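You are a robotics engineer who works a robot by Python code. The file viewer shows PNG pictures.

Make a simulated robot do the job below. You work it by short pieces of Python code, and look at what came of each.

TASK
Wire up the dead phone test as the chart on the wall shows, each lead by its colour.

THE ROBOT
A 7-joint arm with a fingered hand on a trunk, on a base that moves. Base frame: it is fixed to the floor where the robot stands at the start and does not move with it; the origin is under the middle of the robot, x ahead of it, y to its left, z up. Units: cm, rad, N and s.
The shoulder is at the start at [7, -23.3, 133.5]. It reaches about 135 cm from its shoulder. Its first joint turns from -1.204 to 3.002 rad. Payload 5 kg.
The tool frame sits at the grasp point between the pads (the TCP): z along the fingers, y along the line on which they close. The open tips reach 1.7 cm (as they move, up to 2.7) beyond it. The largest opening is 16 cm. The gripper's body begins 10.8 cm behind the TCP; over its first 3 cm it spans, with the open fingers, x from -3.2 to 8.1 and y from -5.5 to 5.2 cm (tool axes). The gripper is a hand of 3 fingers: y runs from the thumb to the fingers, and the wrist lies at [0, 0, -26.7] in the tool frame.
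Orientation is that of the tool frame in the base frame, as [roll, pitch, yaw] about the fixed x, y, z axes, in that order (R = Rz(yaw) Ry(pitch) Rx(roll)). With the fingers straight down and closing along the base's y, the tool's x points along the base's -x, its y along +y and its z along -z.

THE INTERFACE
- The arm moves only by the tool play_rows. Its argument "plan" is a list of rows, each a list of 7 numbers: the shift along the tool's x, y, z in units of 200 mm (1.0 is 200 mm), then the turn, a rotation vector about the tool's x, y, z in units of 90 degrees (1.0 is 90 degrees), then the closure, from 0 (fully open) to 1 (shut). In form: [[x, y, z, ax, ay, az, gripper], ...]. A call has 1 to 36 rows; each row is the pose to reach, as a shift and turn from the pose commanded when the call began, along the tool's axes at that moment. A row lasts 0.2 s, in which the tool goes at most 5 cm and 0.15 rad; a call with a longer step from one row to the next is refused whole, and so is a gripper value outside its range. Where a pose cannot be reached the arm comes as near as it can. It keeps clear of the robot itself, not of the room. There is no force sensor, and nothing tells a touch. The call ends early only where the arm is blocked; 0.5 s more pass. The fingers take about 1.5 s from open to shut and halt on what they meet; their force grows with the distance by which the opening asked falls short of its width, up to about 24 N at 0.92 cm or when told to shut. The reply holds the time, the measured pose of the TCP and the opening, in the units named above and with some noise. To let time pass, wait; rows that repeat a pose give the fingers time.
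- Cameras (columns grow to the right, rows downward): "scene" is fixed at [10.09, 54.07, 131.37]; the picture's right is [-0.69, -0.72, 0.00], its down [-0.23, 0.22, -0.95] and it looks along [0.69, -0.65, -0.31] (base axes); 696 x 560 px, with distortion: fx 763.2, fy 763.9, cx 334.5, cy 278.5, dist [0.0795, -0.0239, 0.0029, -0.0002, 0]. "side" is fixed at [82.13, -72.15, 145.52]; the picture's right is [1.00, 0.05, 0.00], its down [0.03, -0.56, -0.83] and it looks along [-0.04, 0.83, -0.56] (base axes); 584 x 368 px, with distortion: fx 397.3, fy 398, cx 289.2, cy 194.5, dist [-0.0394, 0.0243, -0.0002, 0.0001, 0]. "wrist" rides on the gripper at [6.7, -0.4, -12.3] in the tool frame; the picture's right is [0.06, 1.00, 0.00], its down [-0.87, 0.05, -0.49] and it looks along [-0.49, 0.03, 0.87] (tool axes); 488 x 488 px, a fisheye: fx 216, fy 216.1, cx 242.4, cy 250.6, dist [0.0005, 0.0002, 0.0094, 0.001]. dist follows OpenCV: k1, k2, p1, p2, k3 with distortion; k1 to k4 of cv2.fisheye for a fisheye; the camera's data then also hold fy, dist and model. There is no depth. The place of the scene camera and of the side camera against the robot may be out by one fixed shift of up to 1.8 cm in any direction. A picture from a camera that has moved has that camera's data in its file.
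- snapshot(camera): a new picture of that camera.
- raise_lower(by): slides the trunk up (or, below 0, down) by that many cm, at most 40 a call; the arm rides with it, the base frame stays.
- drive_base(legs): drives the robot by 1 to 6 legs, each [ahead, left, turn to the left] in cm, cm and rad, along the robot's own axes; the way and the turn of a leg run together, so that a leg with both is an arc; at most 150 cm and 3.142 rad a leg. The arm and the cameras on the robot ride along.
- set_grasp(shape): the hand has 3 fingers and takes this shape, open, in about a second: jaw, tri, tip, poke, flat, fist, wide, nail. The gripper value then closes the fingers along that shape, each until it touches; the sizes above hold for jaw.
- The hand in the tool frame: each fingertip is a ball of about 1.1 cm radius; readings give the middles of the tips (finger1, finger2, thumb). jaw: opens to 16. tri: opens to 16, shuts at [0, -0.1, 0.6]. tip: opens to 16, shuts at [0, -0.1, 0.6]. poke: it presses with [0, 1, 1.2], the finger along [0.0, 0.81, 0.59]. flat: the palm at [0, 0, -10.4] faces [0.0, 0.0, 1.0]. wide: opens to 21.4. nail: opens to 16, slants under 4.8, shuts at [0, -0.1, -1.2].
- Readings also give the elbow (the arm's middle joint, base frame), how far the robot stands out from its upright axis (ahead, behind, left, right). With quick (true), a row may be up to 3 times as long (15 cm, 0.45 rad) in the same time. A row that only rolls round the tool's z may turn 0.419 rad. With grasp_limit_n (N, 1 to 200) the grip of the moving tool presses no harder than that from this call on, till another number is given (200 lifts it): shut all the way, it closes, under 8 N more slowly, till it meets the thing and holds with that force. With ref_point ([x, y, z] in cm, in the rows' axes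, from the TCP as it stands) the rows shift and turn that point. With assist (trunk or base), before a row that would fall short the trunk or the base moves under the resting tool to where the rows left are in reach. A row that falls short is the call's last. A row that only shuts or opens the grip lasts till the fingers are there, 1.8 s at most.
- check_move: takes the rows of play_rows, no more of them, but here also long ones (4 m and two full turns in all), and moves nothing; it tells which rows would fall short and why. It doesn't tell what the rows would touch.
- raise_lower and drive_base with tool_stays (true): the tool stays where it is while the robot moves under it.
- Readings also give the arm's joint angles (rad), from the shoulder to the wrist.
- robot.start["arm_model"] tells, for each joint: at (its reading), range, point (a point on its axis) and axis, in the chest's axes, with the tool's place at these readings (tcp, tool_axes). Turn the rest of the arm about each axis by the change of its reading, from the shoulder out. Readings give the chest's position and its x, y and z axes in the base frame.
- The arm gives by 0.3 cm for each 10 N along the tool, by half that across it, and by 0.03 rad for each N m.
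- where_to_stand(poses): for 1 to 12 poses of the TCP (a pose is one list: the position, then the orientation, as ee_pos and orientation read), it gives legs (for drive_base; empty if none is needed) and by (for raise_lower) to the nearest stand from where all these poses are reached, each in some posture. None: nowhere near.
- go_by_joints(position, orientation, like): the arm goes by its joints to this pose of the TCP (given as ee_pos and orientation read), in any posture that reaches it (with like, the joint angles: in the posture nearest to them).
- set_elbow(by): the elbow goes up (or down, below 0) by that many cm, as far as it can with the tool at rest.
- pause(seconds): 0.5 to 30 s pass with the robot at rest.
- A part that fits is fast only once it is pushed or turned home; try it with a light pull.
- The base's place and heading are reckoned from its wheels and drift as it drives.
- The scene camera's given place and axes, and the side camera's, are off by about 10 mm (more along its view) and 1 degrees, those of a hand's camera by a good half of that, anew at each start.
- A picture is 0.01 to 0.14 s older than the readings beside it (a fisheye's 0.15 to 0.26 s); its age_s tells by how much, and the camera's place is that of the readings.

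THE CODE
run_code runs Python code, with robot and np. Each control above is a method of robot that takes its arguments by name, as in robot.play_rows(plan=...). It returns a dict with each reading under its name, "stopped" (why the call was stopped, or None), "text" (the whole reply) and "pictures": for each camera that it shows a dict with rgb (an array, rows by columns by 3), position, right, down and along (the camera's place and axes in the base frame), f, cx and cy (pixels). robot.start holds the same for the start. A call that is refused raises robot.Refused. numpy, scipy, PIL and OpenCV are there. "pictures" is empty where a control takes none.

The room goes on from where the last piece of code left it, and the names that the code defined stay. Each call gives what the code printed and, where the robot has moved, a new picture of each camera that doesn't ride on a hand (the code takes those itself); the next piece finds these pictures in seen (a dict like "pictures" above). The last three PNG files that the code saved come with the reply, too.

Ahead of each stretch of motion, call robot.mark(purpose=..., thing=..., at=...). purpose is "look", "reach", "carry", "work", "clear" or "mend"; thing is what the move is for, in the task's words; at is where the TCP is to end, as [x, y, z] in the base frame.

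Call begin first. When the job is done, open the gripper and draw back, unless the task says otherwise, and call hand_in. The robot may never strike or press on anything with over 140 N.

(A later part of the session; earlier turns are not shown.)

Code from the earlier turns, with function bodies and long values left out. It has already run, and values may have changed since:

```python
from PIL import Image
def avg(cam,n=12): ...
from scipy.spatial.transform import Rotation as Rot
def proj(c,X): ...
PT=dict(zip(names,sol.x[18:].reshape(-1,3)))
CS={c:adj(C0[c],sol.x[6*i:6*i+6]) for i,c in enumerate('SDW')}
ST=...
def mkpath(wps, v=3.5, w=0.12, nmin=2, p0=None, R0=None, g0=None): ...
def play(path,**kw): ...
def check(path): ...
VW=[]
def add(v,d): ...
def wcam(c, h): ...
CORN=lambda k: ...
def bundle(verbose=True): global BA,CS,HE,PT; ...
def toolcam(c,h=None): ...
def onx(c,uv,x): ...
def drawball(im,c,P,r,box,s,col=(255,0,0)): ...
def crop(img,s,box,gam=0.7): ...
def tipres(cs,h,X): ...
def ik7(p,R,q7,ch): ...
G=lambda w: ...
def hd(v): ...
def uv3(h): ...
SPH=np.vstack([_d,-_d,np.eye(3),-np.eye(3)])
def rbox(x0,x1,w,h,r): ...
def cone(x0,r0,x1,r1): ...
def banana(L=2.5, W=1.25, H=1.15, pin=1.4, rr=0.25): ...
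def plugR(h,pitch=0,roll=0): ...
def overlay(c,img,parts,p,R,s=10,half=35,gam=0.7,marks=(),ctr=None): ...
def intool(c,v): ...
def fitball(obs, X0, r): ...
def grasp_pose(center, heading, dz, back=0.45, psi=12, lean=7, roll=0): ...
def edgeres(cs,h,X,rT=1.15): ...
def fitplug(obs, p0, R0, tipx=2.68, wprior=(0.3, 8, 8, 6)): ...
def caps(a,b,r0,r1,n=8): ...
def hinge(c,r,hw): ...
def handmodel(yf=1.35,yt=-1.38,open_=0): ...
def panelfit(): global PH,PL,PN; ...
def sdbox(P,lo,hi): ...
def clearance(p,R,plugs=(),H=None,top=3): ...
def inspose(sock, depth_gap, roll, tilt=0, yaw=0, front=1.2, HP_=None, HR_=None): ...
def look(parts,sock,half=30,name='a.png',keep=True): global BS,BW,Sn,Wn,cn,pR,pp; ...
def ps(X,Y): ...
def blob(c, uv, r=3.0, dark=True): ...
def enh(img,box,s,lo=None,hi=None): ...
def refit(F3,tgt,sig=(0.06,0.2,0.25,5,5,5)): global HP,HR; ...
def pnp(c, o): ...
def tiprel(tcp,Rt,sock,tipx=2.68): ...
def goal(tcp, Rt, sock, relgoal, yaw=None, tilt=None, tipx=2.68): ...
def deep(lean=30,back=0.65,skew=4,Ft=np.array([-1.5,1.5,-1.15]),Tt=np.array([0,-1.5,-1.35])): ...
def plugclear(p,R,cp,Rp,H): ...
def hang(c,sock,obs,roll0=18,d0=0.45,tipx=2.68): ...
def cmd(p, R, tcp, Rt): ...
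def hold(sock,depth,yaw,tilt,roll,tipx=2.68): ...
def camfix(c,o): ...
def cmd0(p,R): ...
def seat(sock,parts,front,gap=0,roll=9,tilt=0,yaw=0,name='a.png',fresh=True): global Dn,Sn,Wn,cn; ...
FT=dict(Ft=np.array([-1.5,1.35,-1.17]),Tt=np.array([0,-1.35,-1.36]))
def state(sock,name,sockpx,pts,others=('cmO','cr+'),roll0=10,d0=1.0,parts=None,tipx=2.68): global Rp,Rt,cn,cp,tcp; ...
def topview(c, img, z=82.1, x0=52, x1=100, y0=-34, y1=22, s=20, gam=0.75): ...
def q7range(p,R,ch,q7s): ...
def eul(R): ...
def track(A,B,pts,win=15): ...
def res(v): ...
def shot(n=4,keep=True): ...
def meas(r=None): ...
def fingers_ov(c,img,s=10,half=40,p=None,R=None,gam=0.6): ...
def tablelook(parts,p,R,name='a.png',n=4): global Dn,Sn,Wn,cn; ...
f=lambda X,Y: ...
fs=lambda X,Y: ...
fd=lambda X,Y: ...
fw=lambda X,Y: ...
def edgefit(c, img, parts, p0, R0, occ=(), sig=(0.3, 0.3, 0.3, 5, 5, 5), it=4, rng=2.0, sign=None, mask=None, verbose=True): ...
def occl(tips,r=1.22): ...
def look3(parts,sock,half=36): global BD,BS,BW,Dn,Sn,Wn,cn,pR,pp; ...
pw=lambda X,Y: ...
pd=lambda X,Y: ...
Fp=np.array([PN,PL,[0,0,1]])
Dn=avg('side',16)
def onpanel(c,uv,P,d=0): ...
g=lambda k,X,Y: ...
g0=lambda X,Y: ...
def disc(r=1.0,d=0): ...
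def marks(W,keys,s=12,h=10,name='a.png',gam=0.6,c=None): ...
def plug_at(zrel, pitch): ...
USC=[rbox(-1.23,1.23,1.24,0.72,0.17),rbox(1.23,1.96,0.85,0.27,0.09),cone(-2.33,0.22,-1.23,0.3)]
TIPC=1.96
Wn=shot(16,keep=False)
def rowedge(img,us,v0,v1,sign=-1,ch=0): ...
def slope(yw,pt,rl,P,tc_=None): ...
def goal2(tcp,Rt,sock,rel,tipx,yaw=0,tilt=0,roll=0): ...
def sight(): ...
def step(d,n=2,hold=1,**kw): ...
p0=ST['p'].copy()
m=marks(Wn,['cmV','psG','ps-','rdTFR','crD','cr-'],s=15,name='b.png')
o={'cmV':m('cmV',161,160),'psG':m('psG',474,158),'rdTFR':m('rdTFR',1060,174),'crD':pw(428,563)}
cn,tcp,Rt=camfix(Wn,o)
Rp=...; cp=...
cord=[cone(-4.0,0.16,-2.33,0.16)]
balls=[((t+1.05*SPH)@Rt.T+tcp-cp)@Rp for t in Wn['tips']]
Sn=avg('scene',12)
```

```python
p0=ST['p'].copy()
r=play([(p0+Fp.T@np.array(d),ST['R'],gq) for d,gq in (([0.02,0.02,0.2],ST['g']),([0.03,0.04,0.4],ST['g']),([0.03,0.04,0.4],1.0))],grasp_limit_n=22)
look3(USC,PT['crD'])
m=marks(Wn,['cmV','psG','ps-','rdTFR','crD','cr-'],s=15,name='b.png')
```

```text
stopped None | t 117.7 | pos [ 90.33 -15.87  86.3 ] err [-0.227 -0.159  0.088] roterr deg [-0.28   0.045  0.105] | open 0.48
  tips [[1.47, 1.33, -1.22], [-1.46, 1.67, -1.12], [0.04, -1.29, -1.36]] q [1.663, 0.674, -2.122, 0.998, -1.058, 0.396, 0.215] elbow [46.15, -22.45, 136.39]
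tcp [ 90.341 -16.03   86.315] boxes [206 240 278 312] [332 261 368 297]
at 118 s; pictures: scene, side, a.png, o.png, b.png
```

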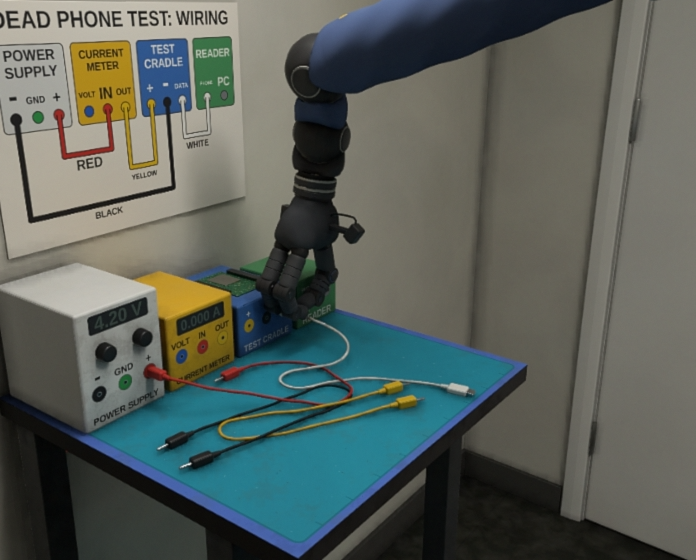

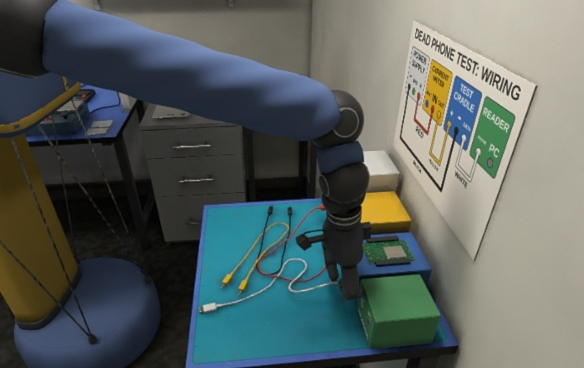

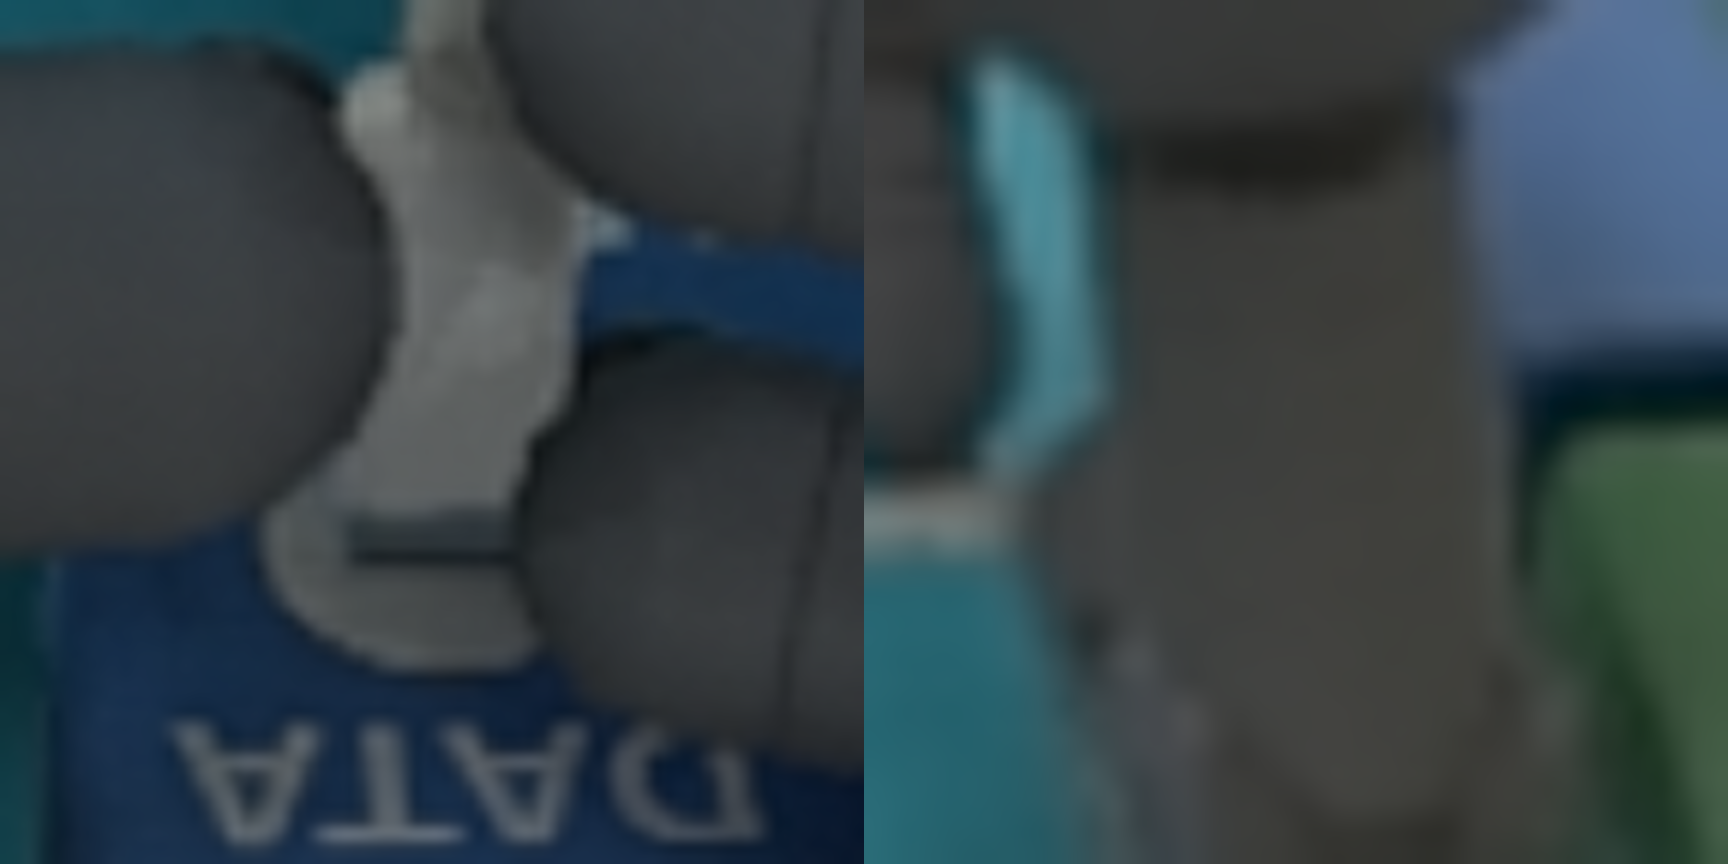

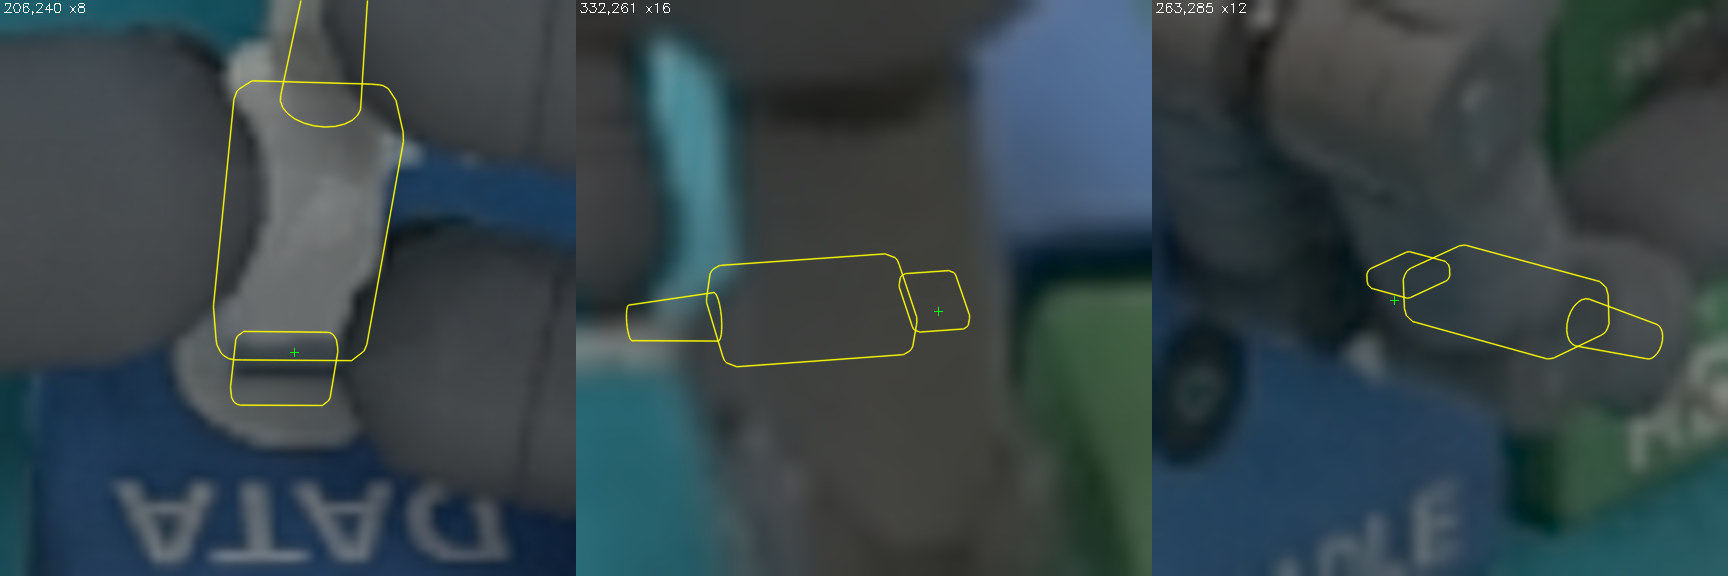

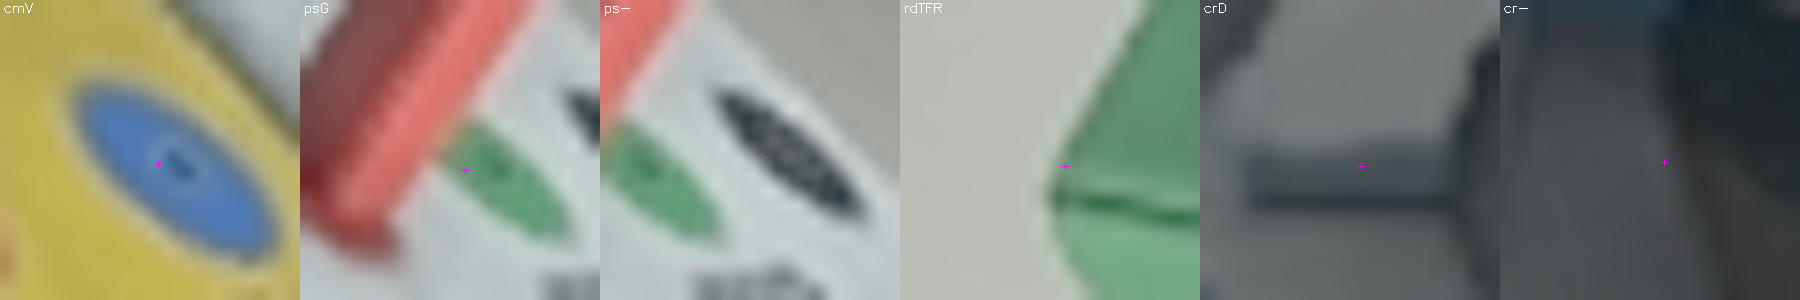

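```python
o={'cmV':m('cmV',178,166),'psG':m('psG',495,166),'rdTFR':m('rdTFR',1050,198),'crD':pw(438,541)}
cn,tcp,Rt=camfix(Wn,o); print(tcp)
cp,Rp=hang(cn,PT['crD'],[(cn,[1.2,0,0.34],pw(438,513)),(cn,[-1.2,-0.55,-0.25],pw(355,82))],roll0=0,d0=0.25,tipx=TIPC)
print('tips in plug frame',[(Rp.T@(tcp+Rt@t-cp)).round(2) for t in Wn['tips']])
r=step([0.38,0.0,0.05],3)
look3(USC,PT['crD'])
m=marks(Wn,['cmV','psG','ps-','rdTFR','crD','cr-'],s=15,name='b.png')
```

```text
shift [ 0.035  0.037 -0.162] res [ 0.2 -0.1 -1.7  0.4 -0.3 -0.9  0.8  0.5]
[ 90.376 -15.993  86.153]
depth,yaw,tilt,roll [ 0.199  4.033 -0.121 10.038] [ 0.2  0.1 -0.  -0.  -0.2  0.7]
tips in plug frame [array([-2.47,  1.25,  0.83]), array([0.46, 1.54, 1.  ]), array([-1.12, -1.37,  1.31])]
stopped None | t 119.0 | pos [ 90.74 -15.87  86.51] err [-0.193 -0.216  0.248] roterr deg [-0.157  0.01   0.116] | open 0.11
  tips [[1.52, 0.37, -1.6], [-1.47, 1.58, -0.95], [0.05, -1.0, -1.44]] q [1.663, 0.668, -2.122, 0.986, -1.059, 0.403, 0.208] elbow [46.08, -22.32, 136.19]
tcp [ 90.641 -16.062  86.485] boxes [207 237 279 309] [332 261 368 297]
at 119 s; pictures: scene, side, a.png, o.png, b.png
```

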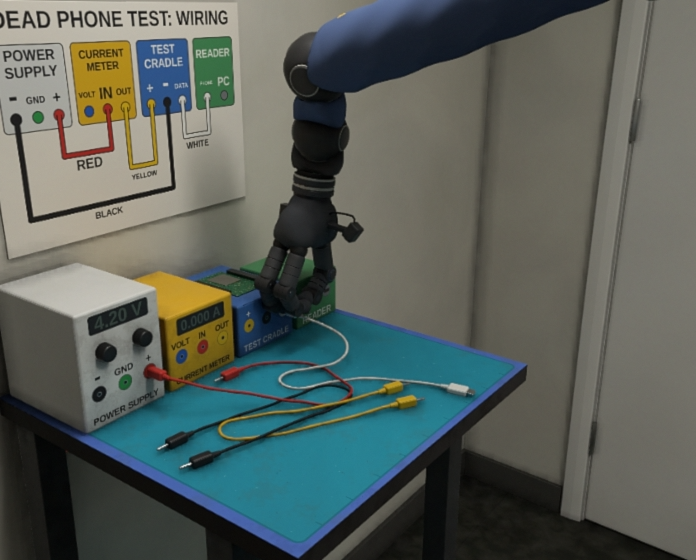

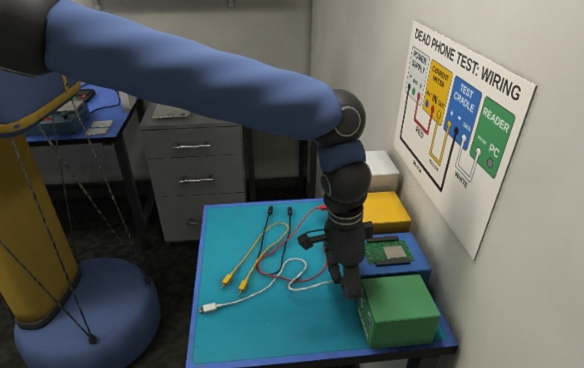

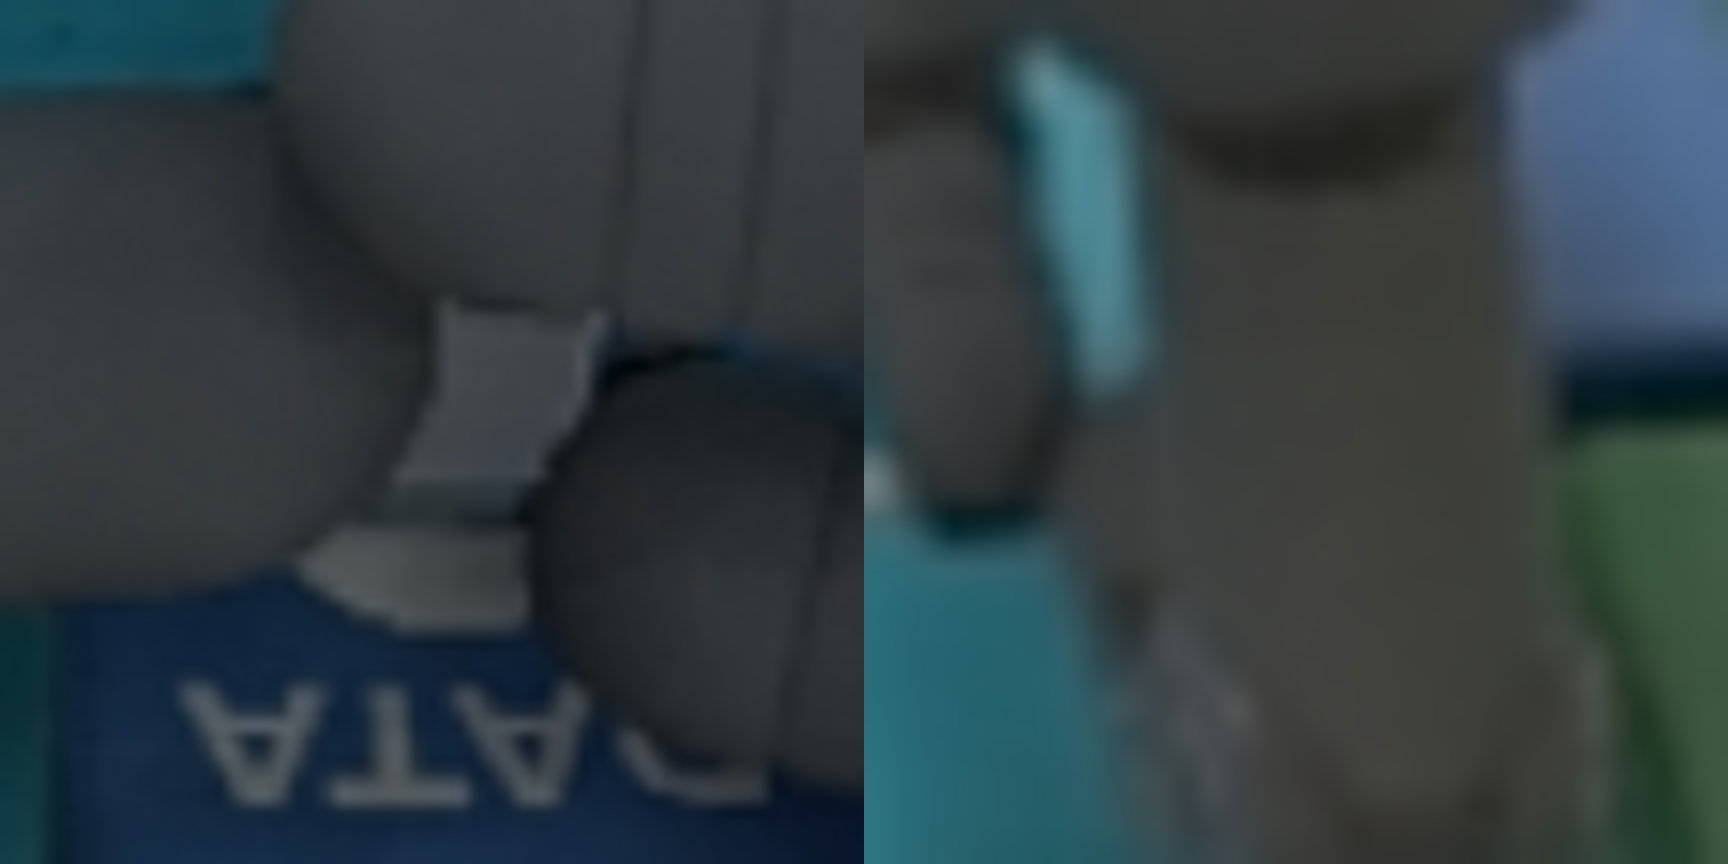

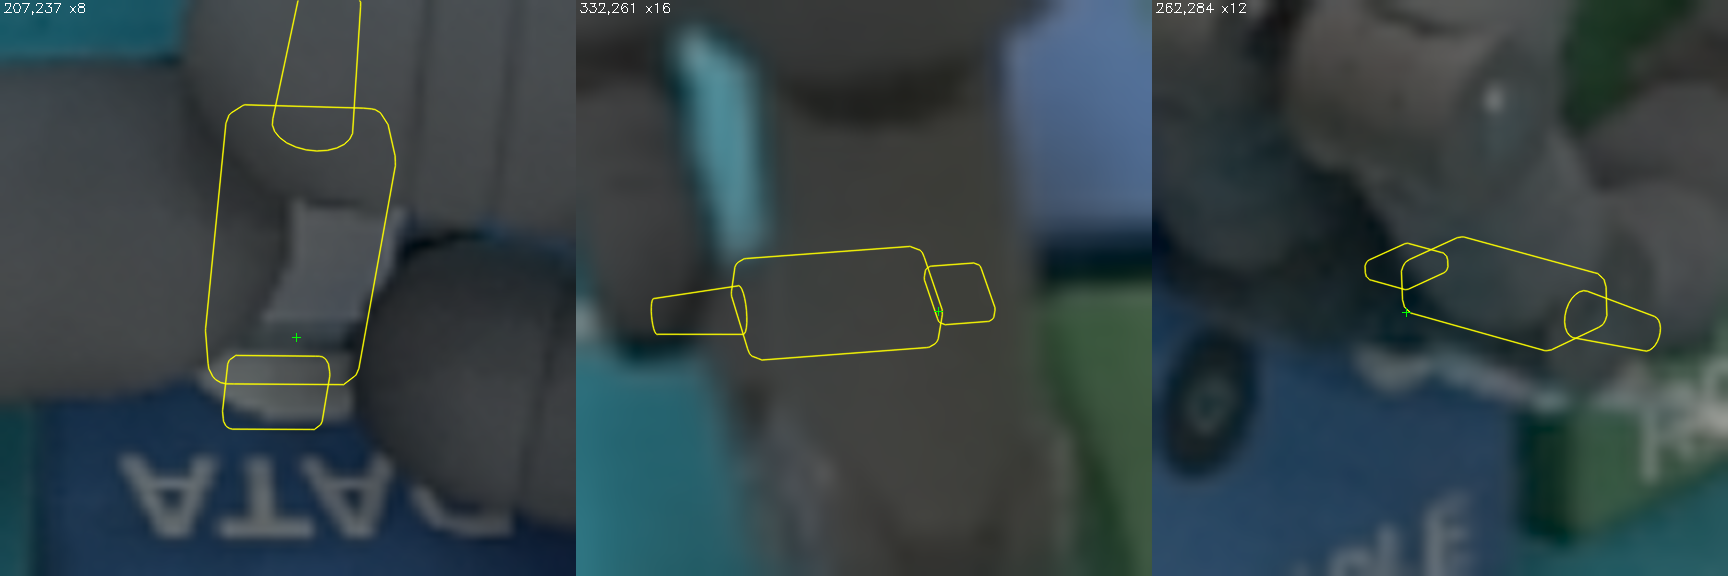

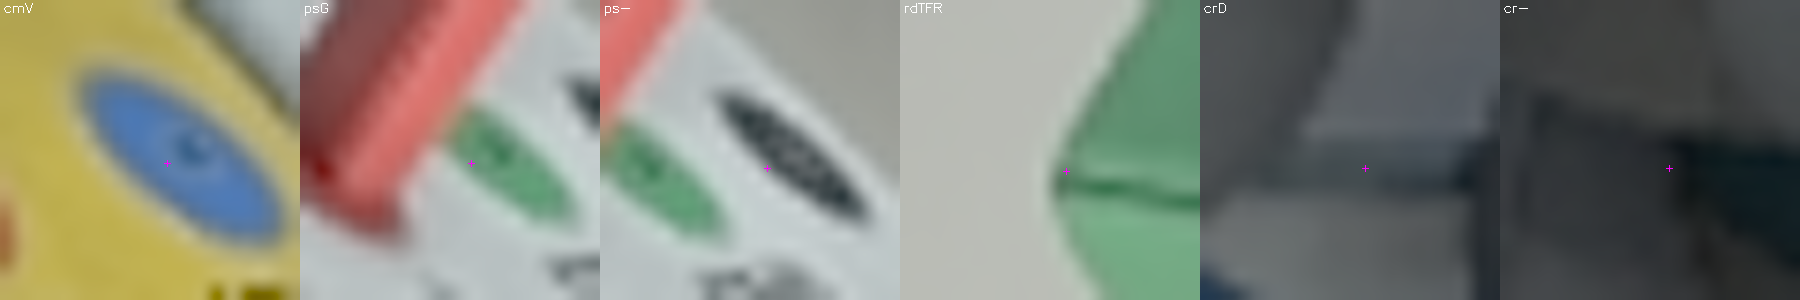

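```python
o={'cmV':m('cmV',192,152),'psG':m('psG',502,153),'rdTFR':m('rdTFR',1054,185),'crD':pw(445,504)}
cn,tcp,Rt=camfix(Wn,o); print(tcp)
Sn=avg('scene',24); Dn=avg('side',16)
u=proj(CS['S'],PT['crD']-1.5*PN)[0].astype(int); bx=[u[0]-25,u[1]-22,u[0]+45,u[1]+28]
A=enh(Sn['f32'],bx,14,0,130)
tiles=[]
for tl in (0,10,20):
    Rp=plugR(PH,tl,0); cp=PT['crD']-Rp[:,0]*(TIPC-0.25)
    tiles.append(overlay(CS['S'],Sn['f32'],USC+[cone(-4.0,0.16,-2.33,0.16)],cp,Rp,10,32,0.55,ctr=PT['crD']-2.5*PN))
Image.fromarray(np.hstack(tiles)).save('a.png'); Image.fromarray(A).save('b.png')
Image.fromarray(crop(Wn['f32'],6,[160,150,320,320],0.6)).save('w.png')
print([ (Fp@(tcp+Rt@t-PT['crD'])).round(2) for t in Wn['tips']])
```

```text
shift [ 0.099  0.025 -0.112] res [-0.2  0.4 -1.5 -0.1 -0.4 -0.8  0.9  0.7]
[ 90.74  -16.037  86.373]
[array([-3.99, -0.31,  1.53]), array([-1.01,  1.07,  1.31]), array([-2.45, -1.6 ,  1.38])]
at 119 s; pictures: a.png, b.png, w.png
```

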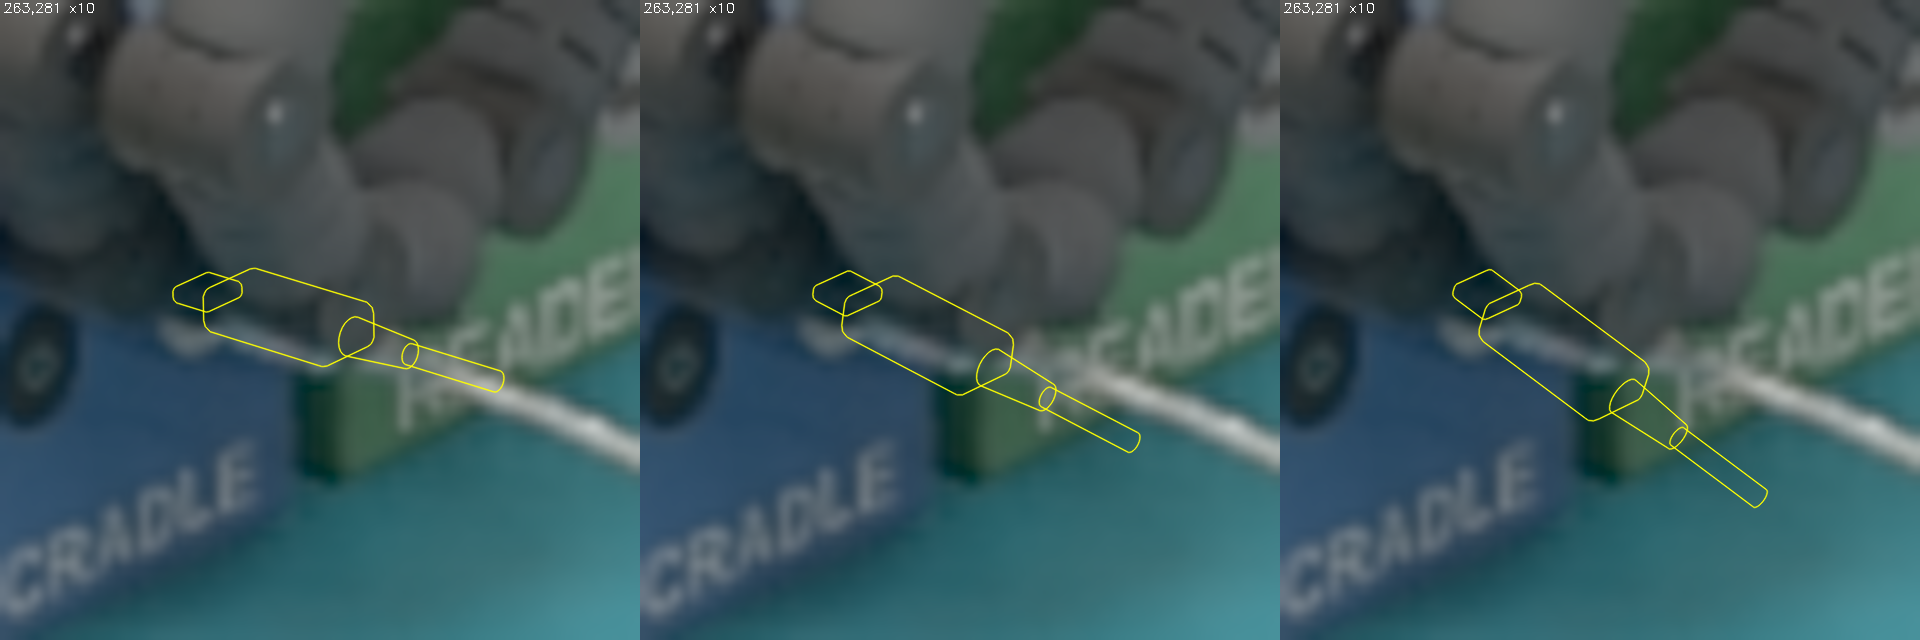

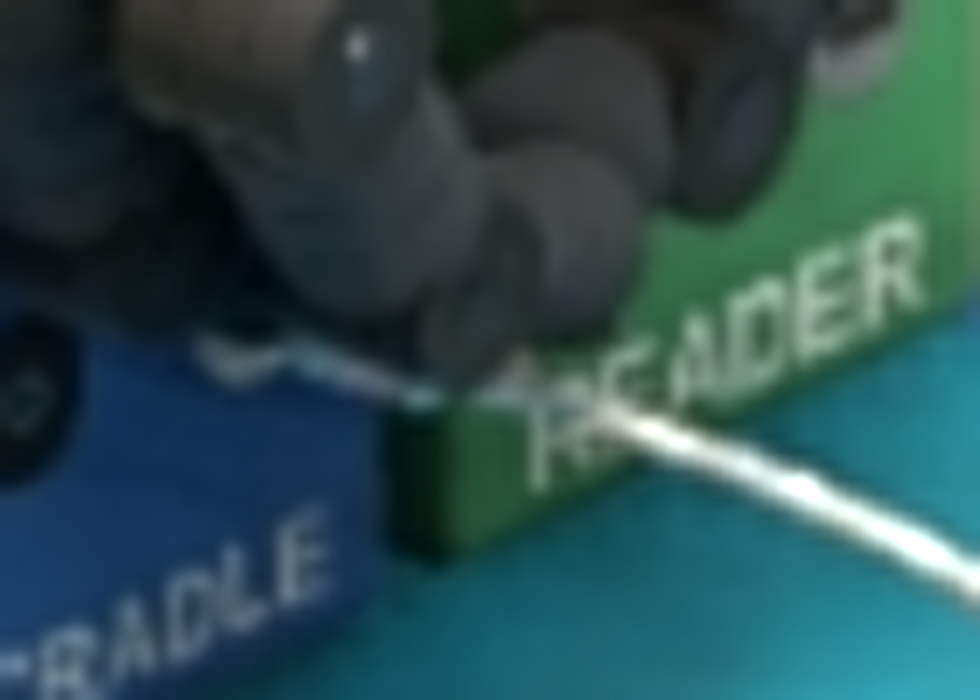

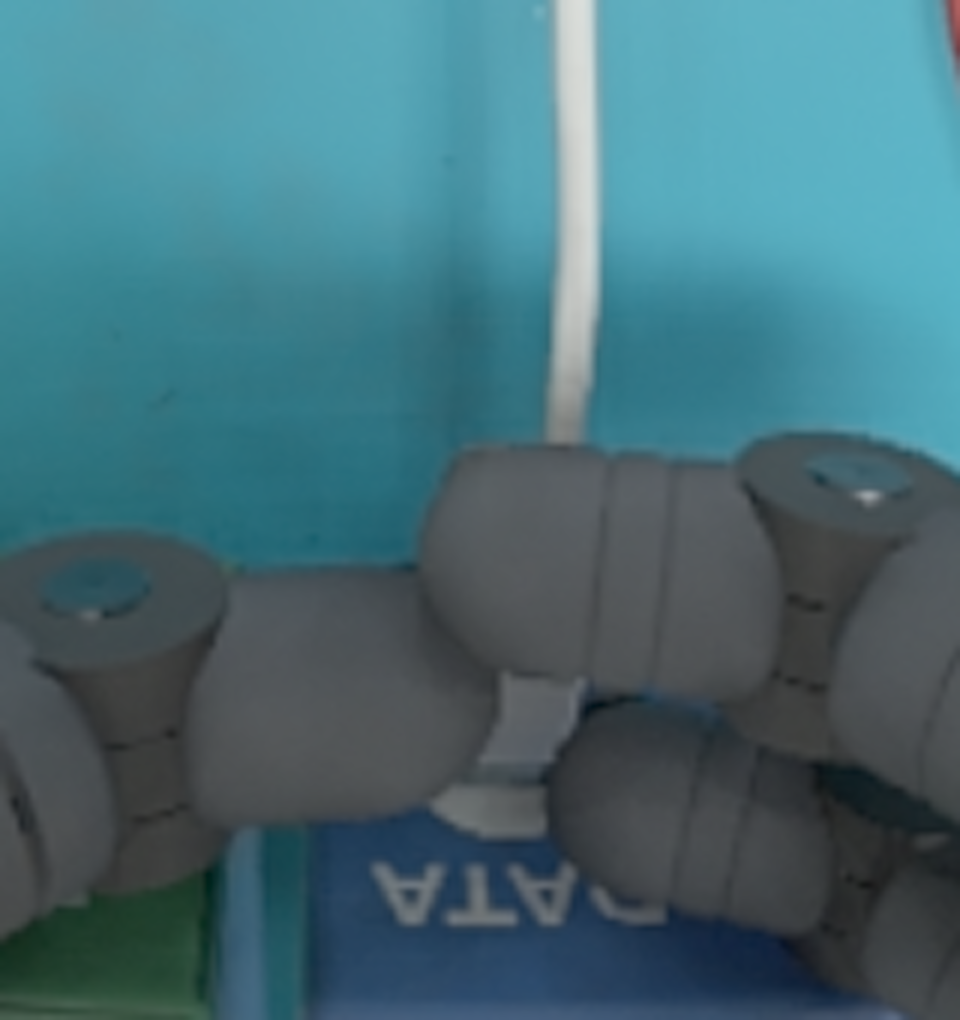

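```python
r=play([(ST['p'],ST['R'],G(2.0)),(ST['p']-0.35*PN,ST['R'],G(2.0)),(ST['p']-0.6*PN,ST['R'],G(2.0))])
look3(USC,PT['crD'])
m=marks(Wn,['cmV','psG','ps-','rdTFR','crD','cr-'],s=15,name='b.png')
```

```text
stopped None | t 120.9 | pos [ 90.43 -15.85  86.61] err [ 0.09  -0.105  0.348] roterr deg [-0.157  0.01   0.002] | open 2.3
  tips [[1.5, 2.04, -1.19], [-1.47, 2.54, -1.19], [0.04, -2.18, -1.31]] q [1.667, 0.681, -2.117, 1.009, -1.059, 0.391, 0.218] elbow [46.13, -22.93, 136.56]
tcp [ 90.31  -15.889  86.52 ] boxes [205 239 277 311] [332 261 368 297]
at 121 s; pictures: scene, side, a.png, o.png, b.png
```

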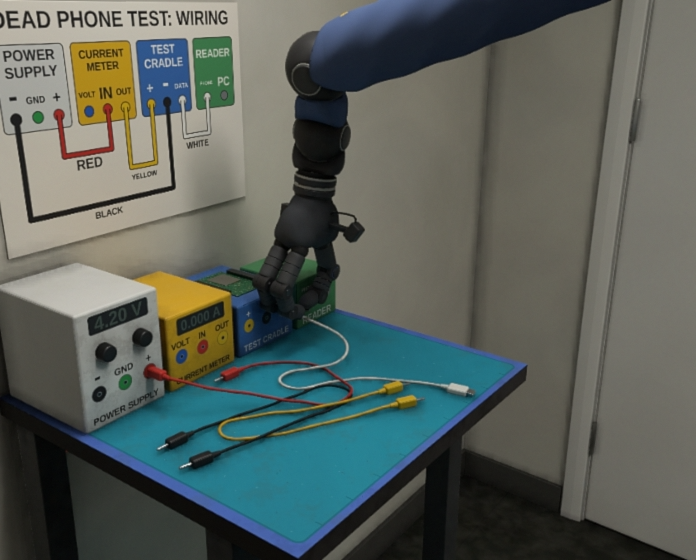

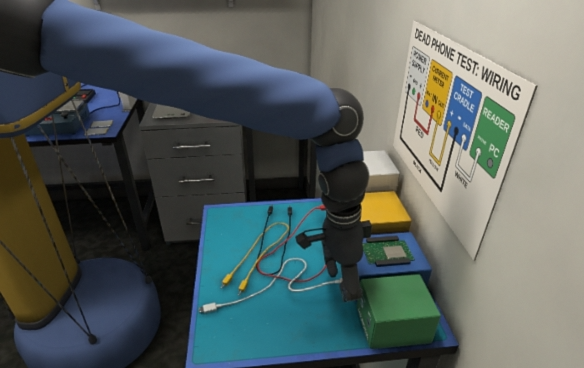

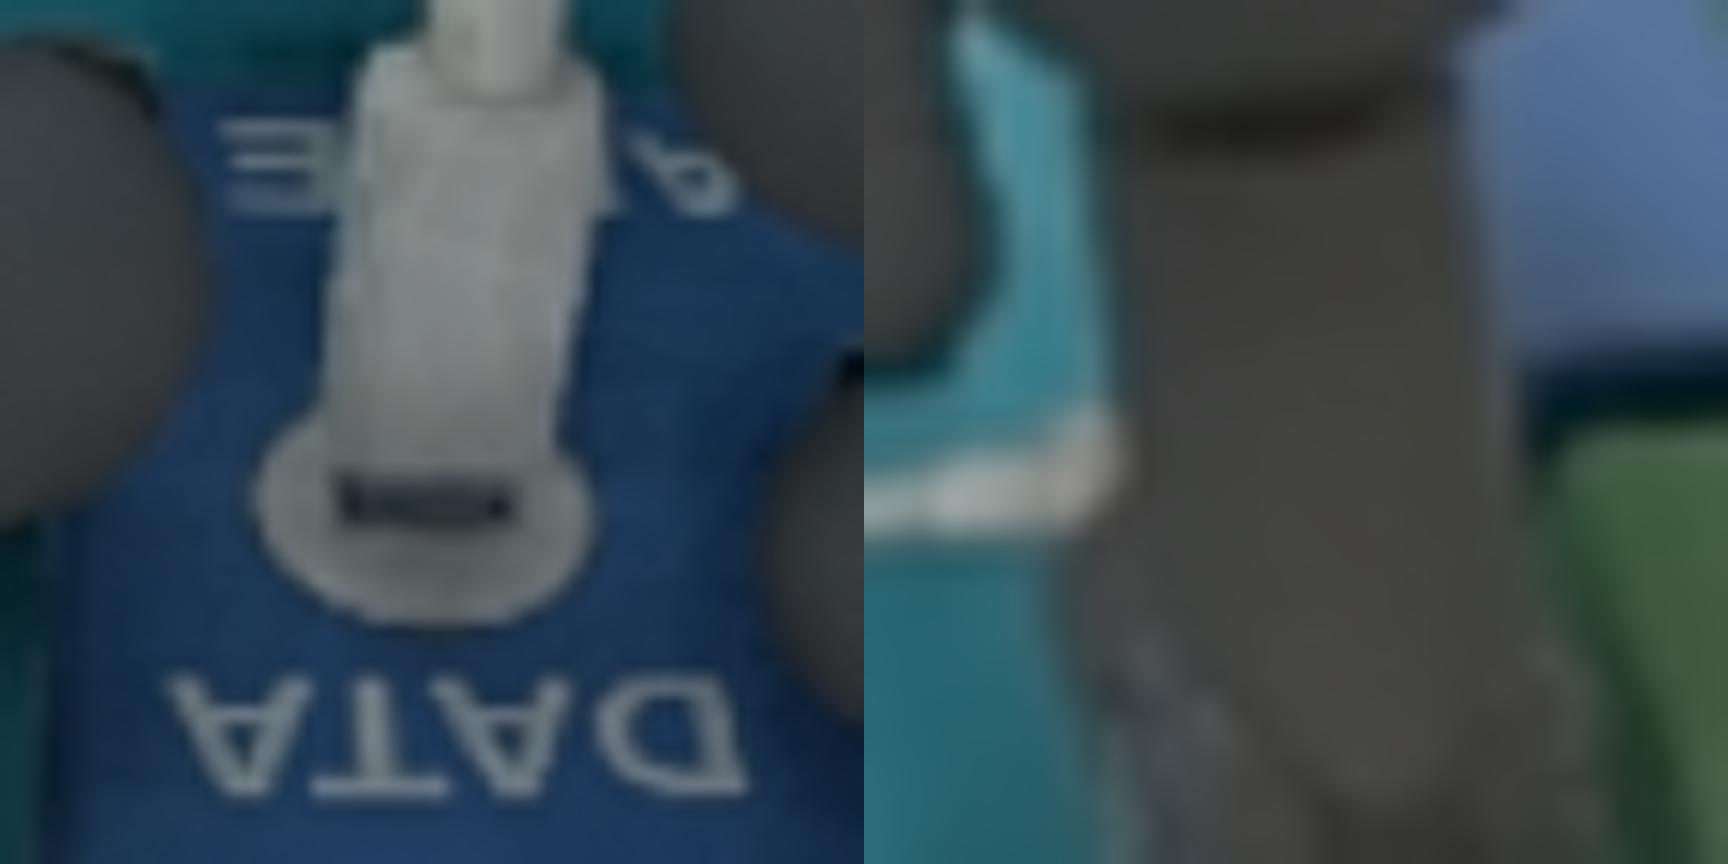

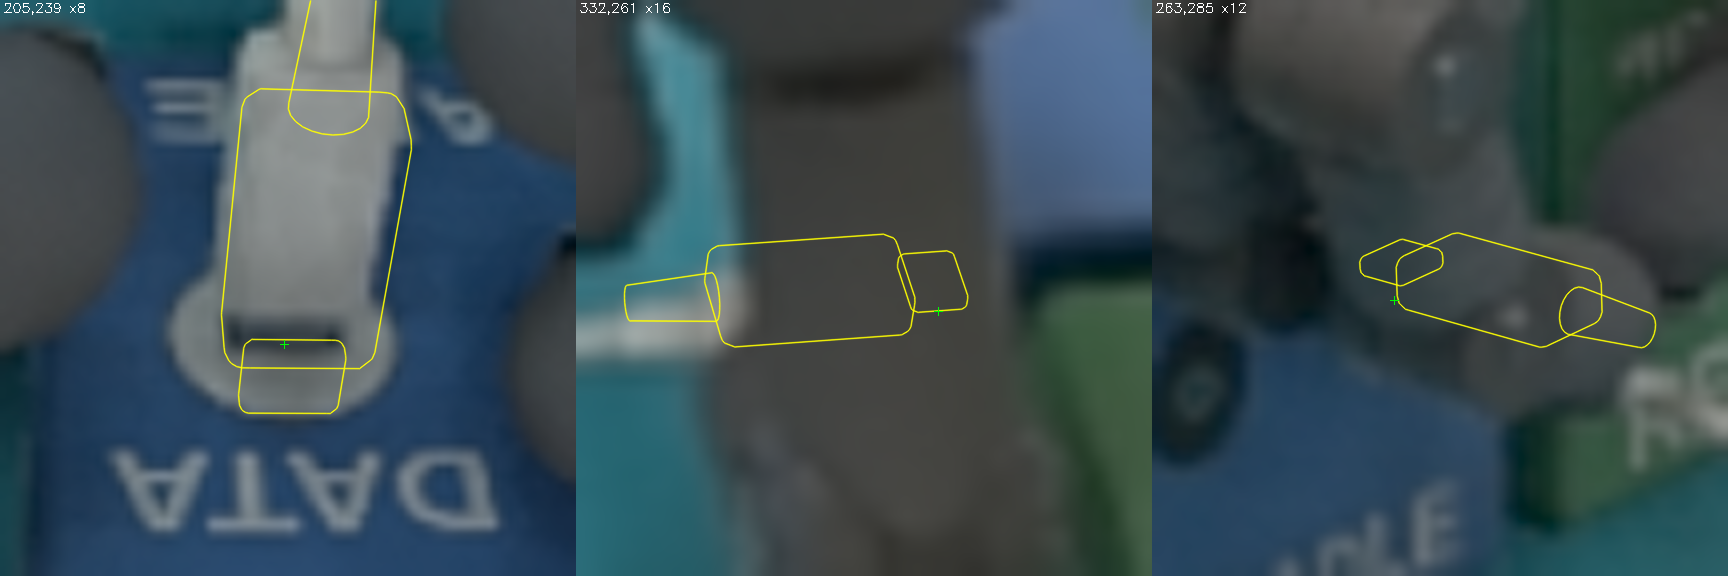

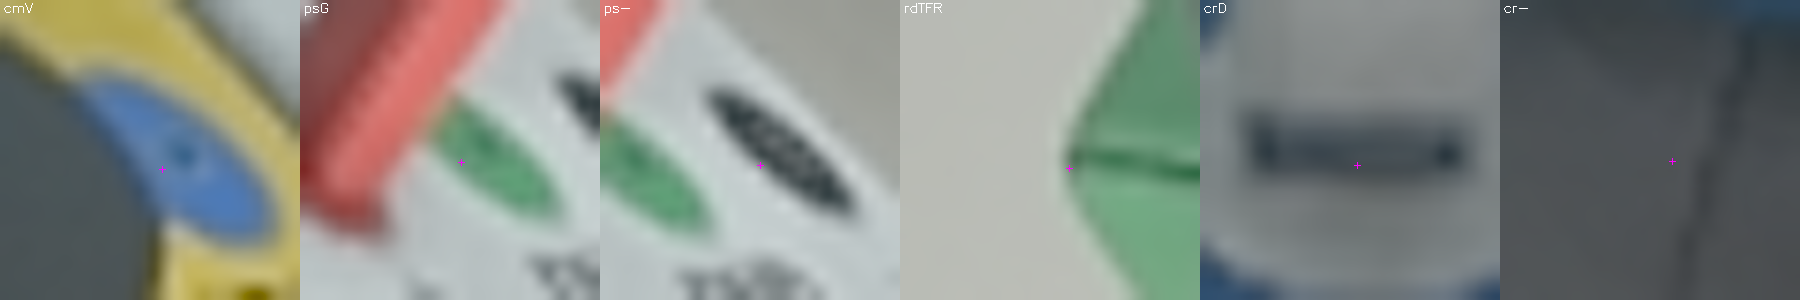

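```python
o={'cmV':m('cmV',185,155),'psG':m('psG',486,148),'rdTFR':m('rdTFR',1068,154),'crD':pw(427,505)}
cn,tcp,Rt=camfix(Wn,o); print(tcp)
cp,Rp=hang(cn,PT['crD'],[(cn,[1.2,0,0.34],pw(440,470)),(cn,[-1.17,0,0.34],pw(485,108))],roll0=0,d0=0.25,tipx=TIPC)
Image.fromarray(np.hstack([overlay(cn,Wn['f32'],USC,cp,Rp,10,36),overlay(CS['D'],Dn['f32'],USC+[cone(-4.0,0.16,-2.33,0.16)],cp,Rp,20,18,0.6,ctr=tcp+Rt@[1,0,-0.5])])).save('a.png')
def handmodel(yf=1.35,yt=-1.38,open_=0):
    H={}
    for nm,x in(('B',1.5),('F',-1.5)):
        tip=[x,yf+open_,-1.17]; dip=[x,3.85+open_*.85,-1.75]; pip=[x,6.0+open_*.5,-5.6]; base=[x,4.0,-11.6]
        H[nm+'dist']=caps(tip,dip,1.1,1.1)+[(np.array([x+dx,yf+open_-0.55,-0.13]),0.18) for dx in(-.4,0,.4)]; H[nm+'mid']=caps(dip,pip,1.15,1.25)+hinge(dip,1.1,1.15); H[nm+'prox']=caps(pip,base,1.3,1.4)+hinge(pip,1.25,1.3)
    tip=[0,yt-open_,-1.35]; dip=[0,-4.1-open_*.85,-1.6]; pip=[0,-6.4-open_*.5,-5.6]; base=[0,-4.1,-11.6]
    H['Tdist']=caps(tip,dip,1.15,1.2)+[(np.array([dx,yt-open_+0.55,-0.28]),0.18) for dx in(-.6,0,.6)]; H['Tmid']=caps(dip,pip,1.2,1.3)+hinge(dip,1.15,1.25); H['Tprox']=caps(pip,base,1.35,1.55)+hinge(pip,1.4,1.6)
    H['palm']=[(np.array([x,y,z]),2.0) for x in(-1.4,1.4) for y in(-3.6,-1.2,1.2,3.4) for z in(-12.6,-15.5)]+[(np.array([-4.8,0,z]),1.3) for z in(-14.5,-17)]+[(np.array([7,-0.4,-12.3]),1.7)]
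    return {k:(np.array([a for a,b in v]),np.array([b for a,b in v])) for k,v in H.items()}
HP,HR=deep(12,0.78,14,**FT); print(HP,HR)
for nm,t in(('B',[1.5,1.35,-1.17]),('F',FT['Ft']),('T',FT['Tt'])): print(nm,(HR.T@(np.array(t)-HP)).round(2))
pd_,Rd=hold(PT['crD'],0.25,0,1.5,0,TIPC); p1,R1=cmd(pd_,Rd,tcp,Rt); print(Fp@(pd_-tcp),Fp@np.degrees(Rot.from_matrix(Rd@Rt.T).as_rotvec()))
path=mkpath([(p1,R1,ST['g'])],v=0.5,w=0.07); H=handmodel(open_=0.85)
for p,R,g_ in path:
    pa=p+(tcp-ST['p']); Ra=Rt@ST['R'].T@R; print(plugclear(pa,Ra,cp,Rp,H),clearance(pa,Ra,H=H,top=1))
print(clearance(*hold(PT['crD'],0.85,0,0,0,TIPC)))
```

```text
shift [ 0.113  0.011 -0.019] res [-0.7  0.1 -1.   0.4 -0.6  0.3  1.  -0.4]
[ 90.422 -15.878  86.5  ]
depth,yaw,tilt,roll [ 0.222 -0.14   2.758  4.305] [ 0.1  0.  -0.  -0.  -0.1  0.3]
[-1.484 -0.203 -1.096] [[-0.941 -0.265 -0.211]
 [-0.261  0.964 -0.048]
 [ 0.216  0.009 -0.976]]
B [-3.23  0.71 -0.63]
F [-0.41  1.5  -0.  ]
T [-1.15 -1.5   0.  ]
[-0.289  0.06  -1.658] [-7.541 -9.25  12.248]
[(0.67, 'Fdist', 'body'), (0.88, 'Bdist', 'cord')] [(0.22, 'Fdist', 'cr')]
[(0.57, 'Fdist', 'body'), (0.63, 'Bdist', 'cord')] [(0.43, 'Fdist', 'cr')]
[(0.38, 'Bdist', 'cord'), (0.53, 'Fdist', 'body')] [(0.65, 'Fdist', 'cr')]
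[(0.24, 'Bdist', 'cord'), (0.56, 'Fdist', 'body')] [(0.59, 'Tmid', 'rd')]
[(0.22, 'Bdist', 'cord'), (0.61, 'Fdist', 'body')] [(0.46, 'Tmid', 'rd')]
[(0.25, 'Bdist', 'cord'), (0.61, 'Tdist', 'body')] [(0.42, 'Tmid', 'rd')]
[(0.01, 'Tmid', 'rd'), (0.01, 'Tprox', 'rd'), (0.34, 'Tdist', 'rd')]
at 121 s; pictures: a.png
```

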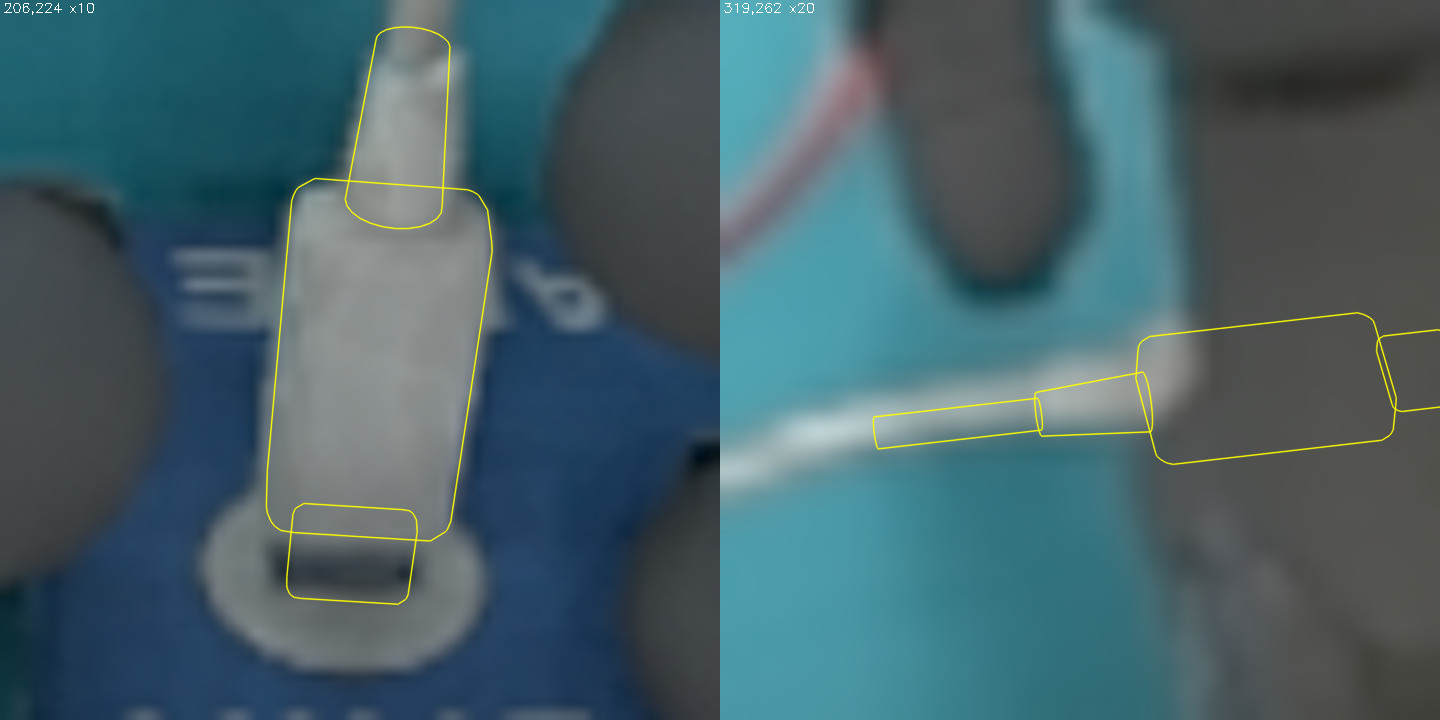

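```python
HP,HR=deep(15,0.78,16,**FT)
print(clearance(*hold(PT['crD'],0.85,0,0,0,TIPC)))
pd_,Rd=hold(PT['crD']+[0,0,0.03],0.22,0,0.5,0,TIPC); p1,R1=cmd(pd_,Rd,tcp,Rt)
robot.mark(purpose='reach',thing="white lead's small plug, by its rear",at=[float(x) for x in p1])
r=play(mkpath([(p1,R1,ST['g'])],v=0.5,w=0.08))
look3(USC,PT['crD'])
m=marks(Wn,['cmV','psG','cmI','rdTFR','crD','cr-'],s=15,name='b.png')
```

```text
[(0.17, 'Tmid', 'rd'), (0.3, 'Fdist', 'cr'), (0.42, 'Tprox', 'rd')]
stopped None | t 122.3 | pos [ 90.06 -15.84  84.98] err [ 0.005 -0.107  0.313] roterr deg [ 0.064 -0.019  0.017] | open 2.15
  tips [[1.5, 2.04, -1.19], [-1.49, 2.12, -1.19], [0.04, -2.18, -1.31]] q [1.679, 0.789, -2.131, 1.258, -0.869, 0.101, 0.147] elbow [41.93, -27.65, 137.19]
tcp [ 90.092 -15.931  84.932] boxes [197 253 269 325] [331 262 367 298]
at 122 s; pictures: scene, side, a.png, o.png, b.png
```

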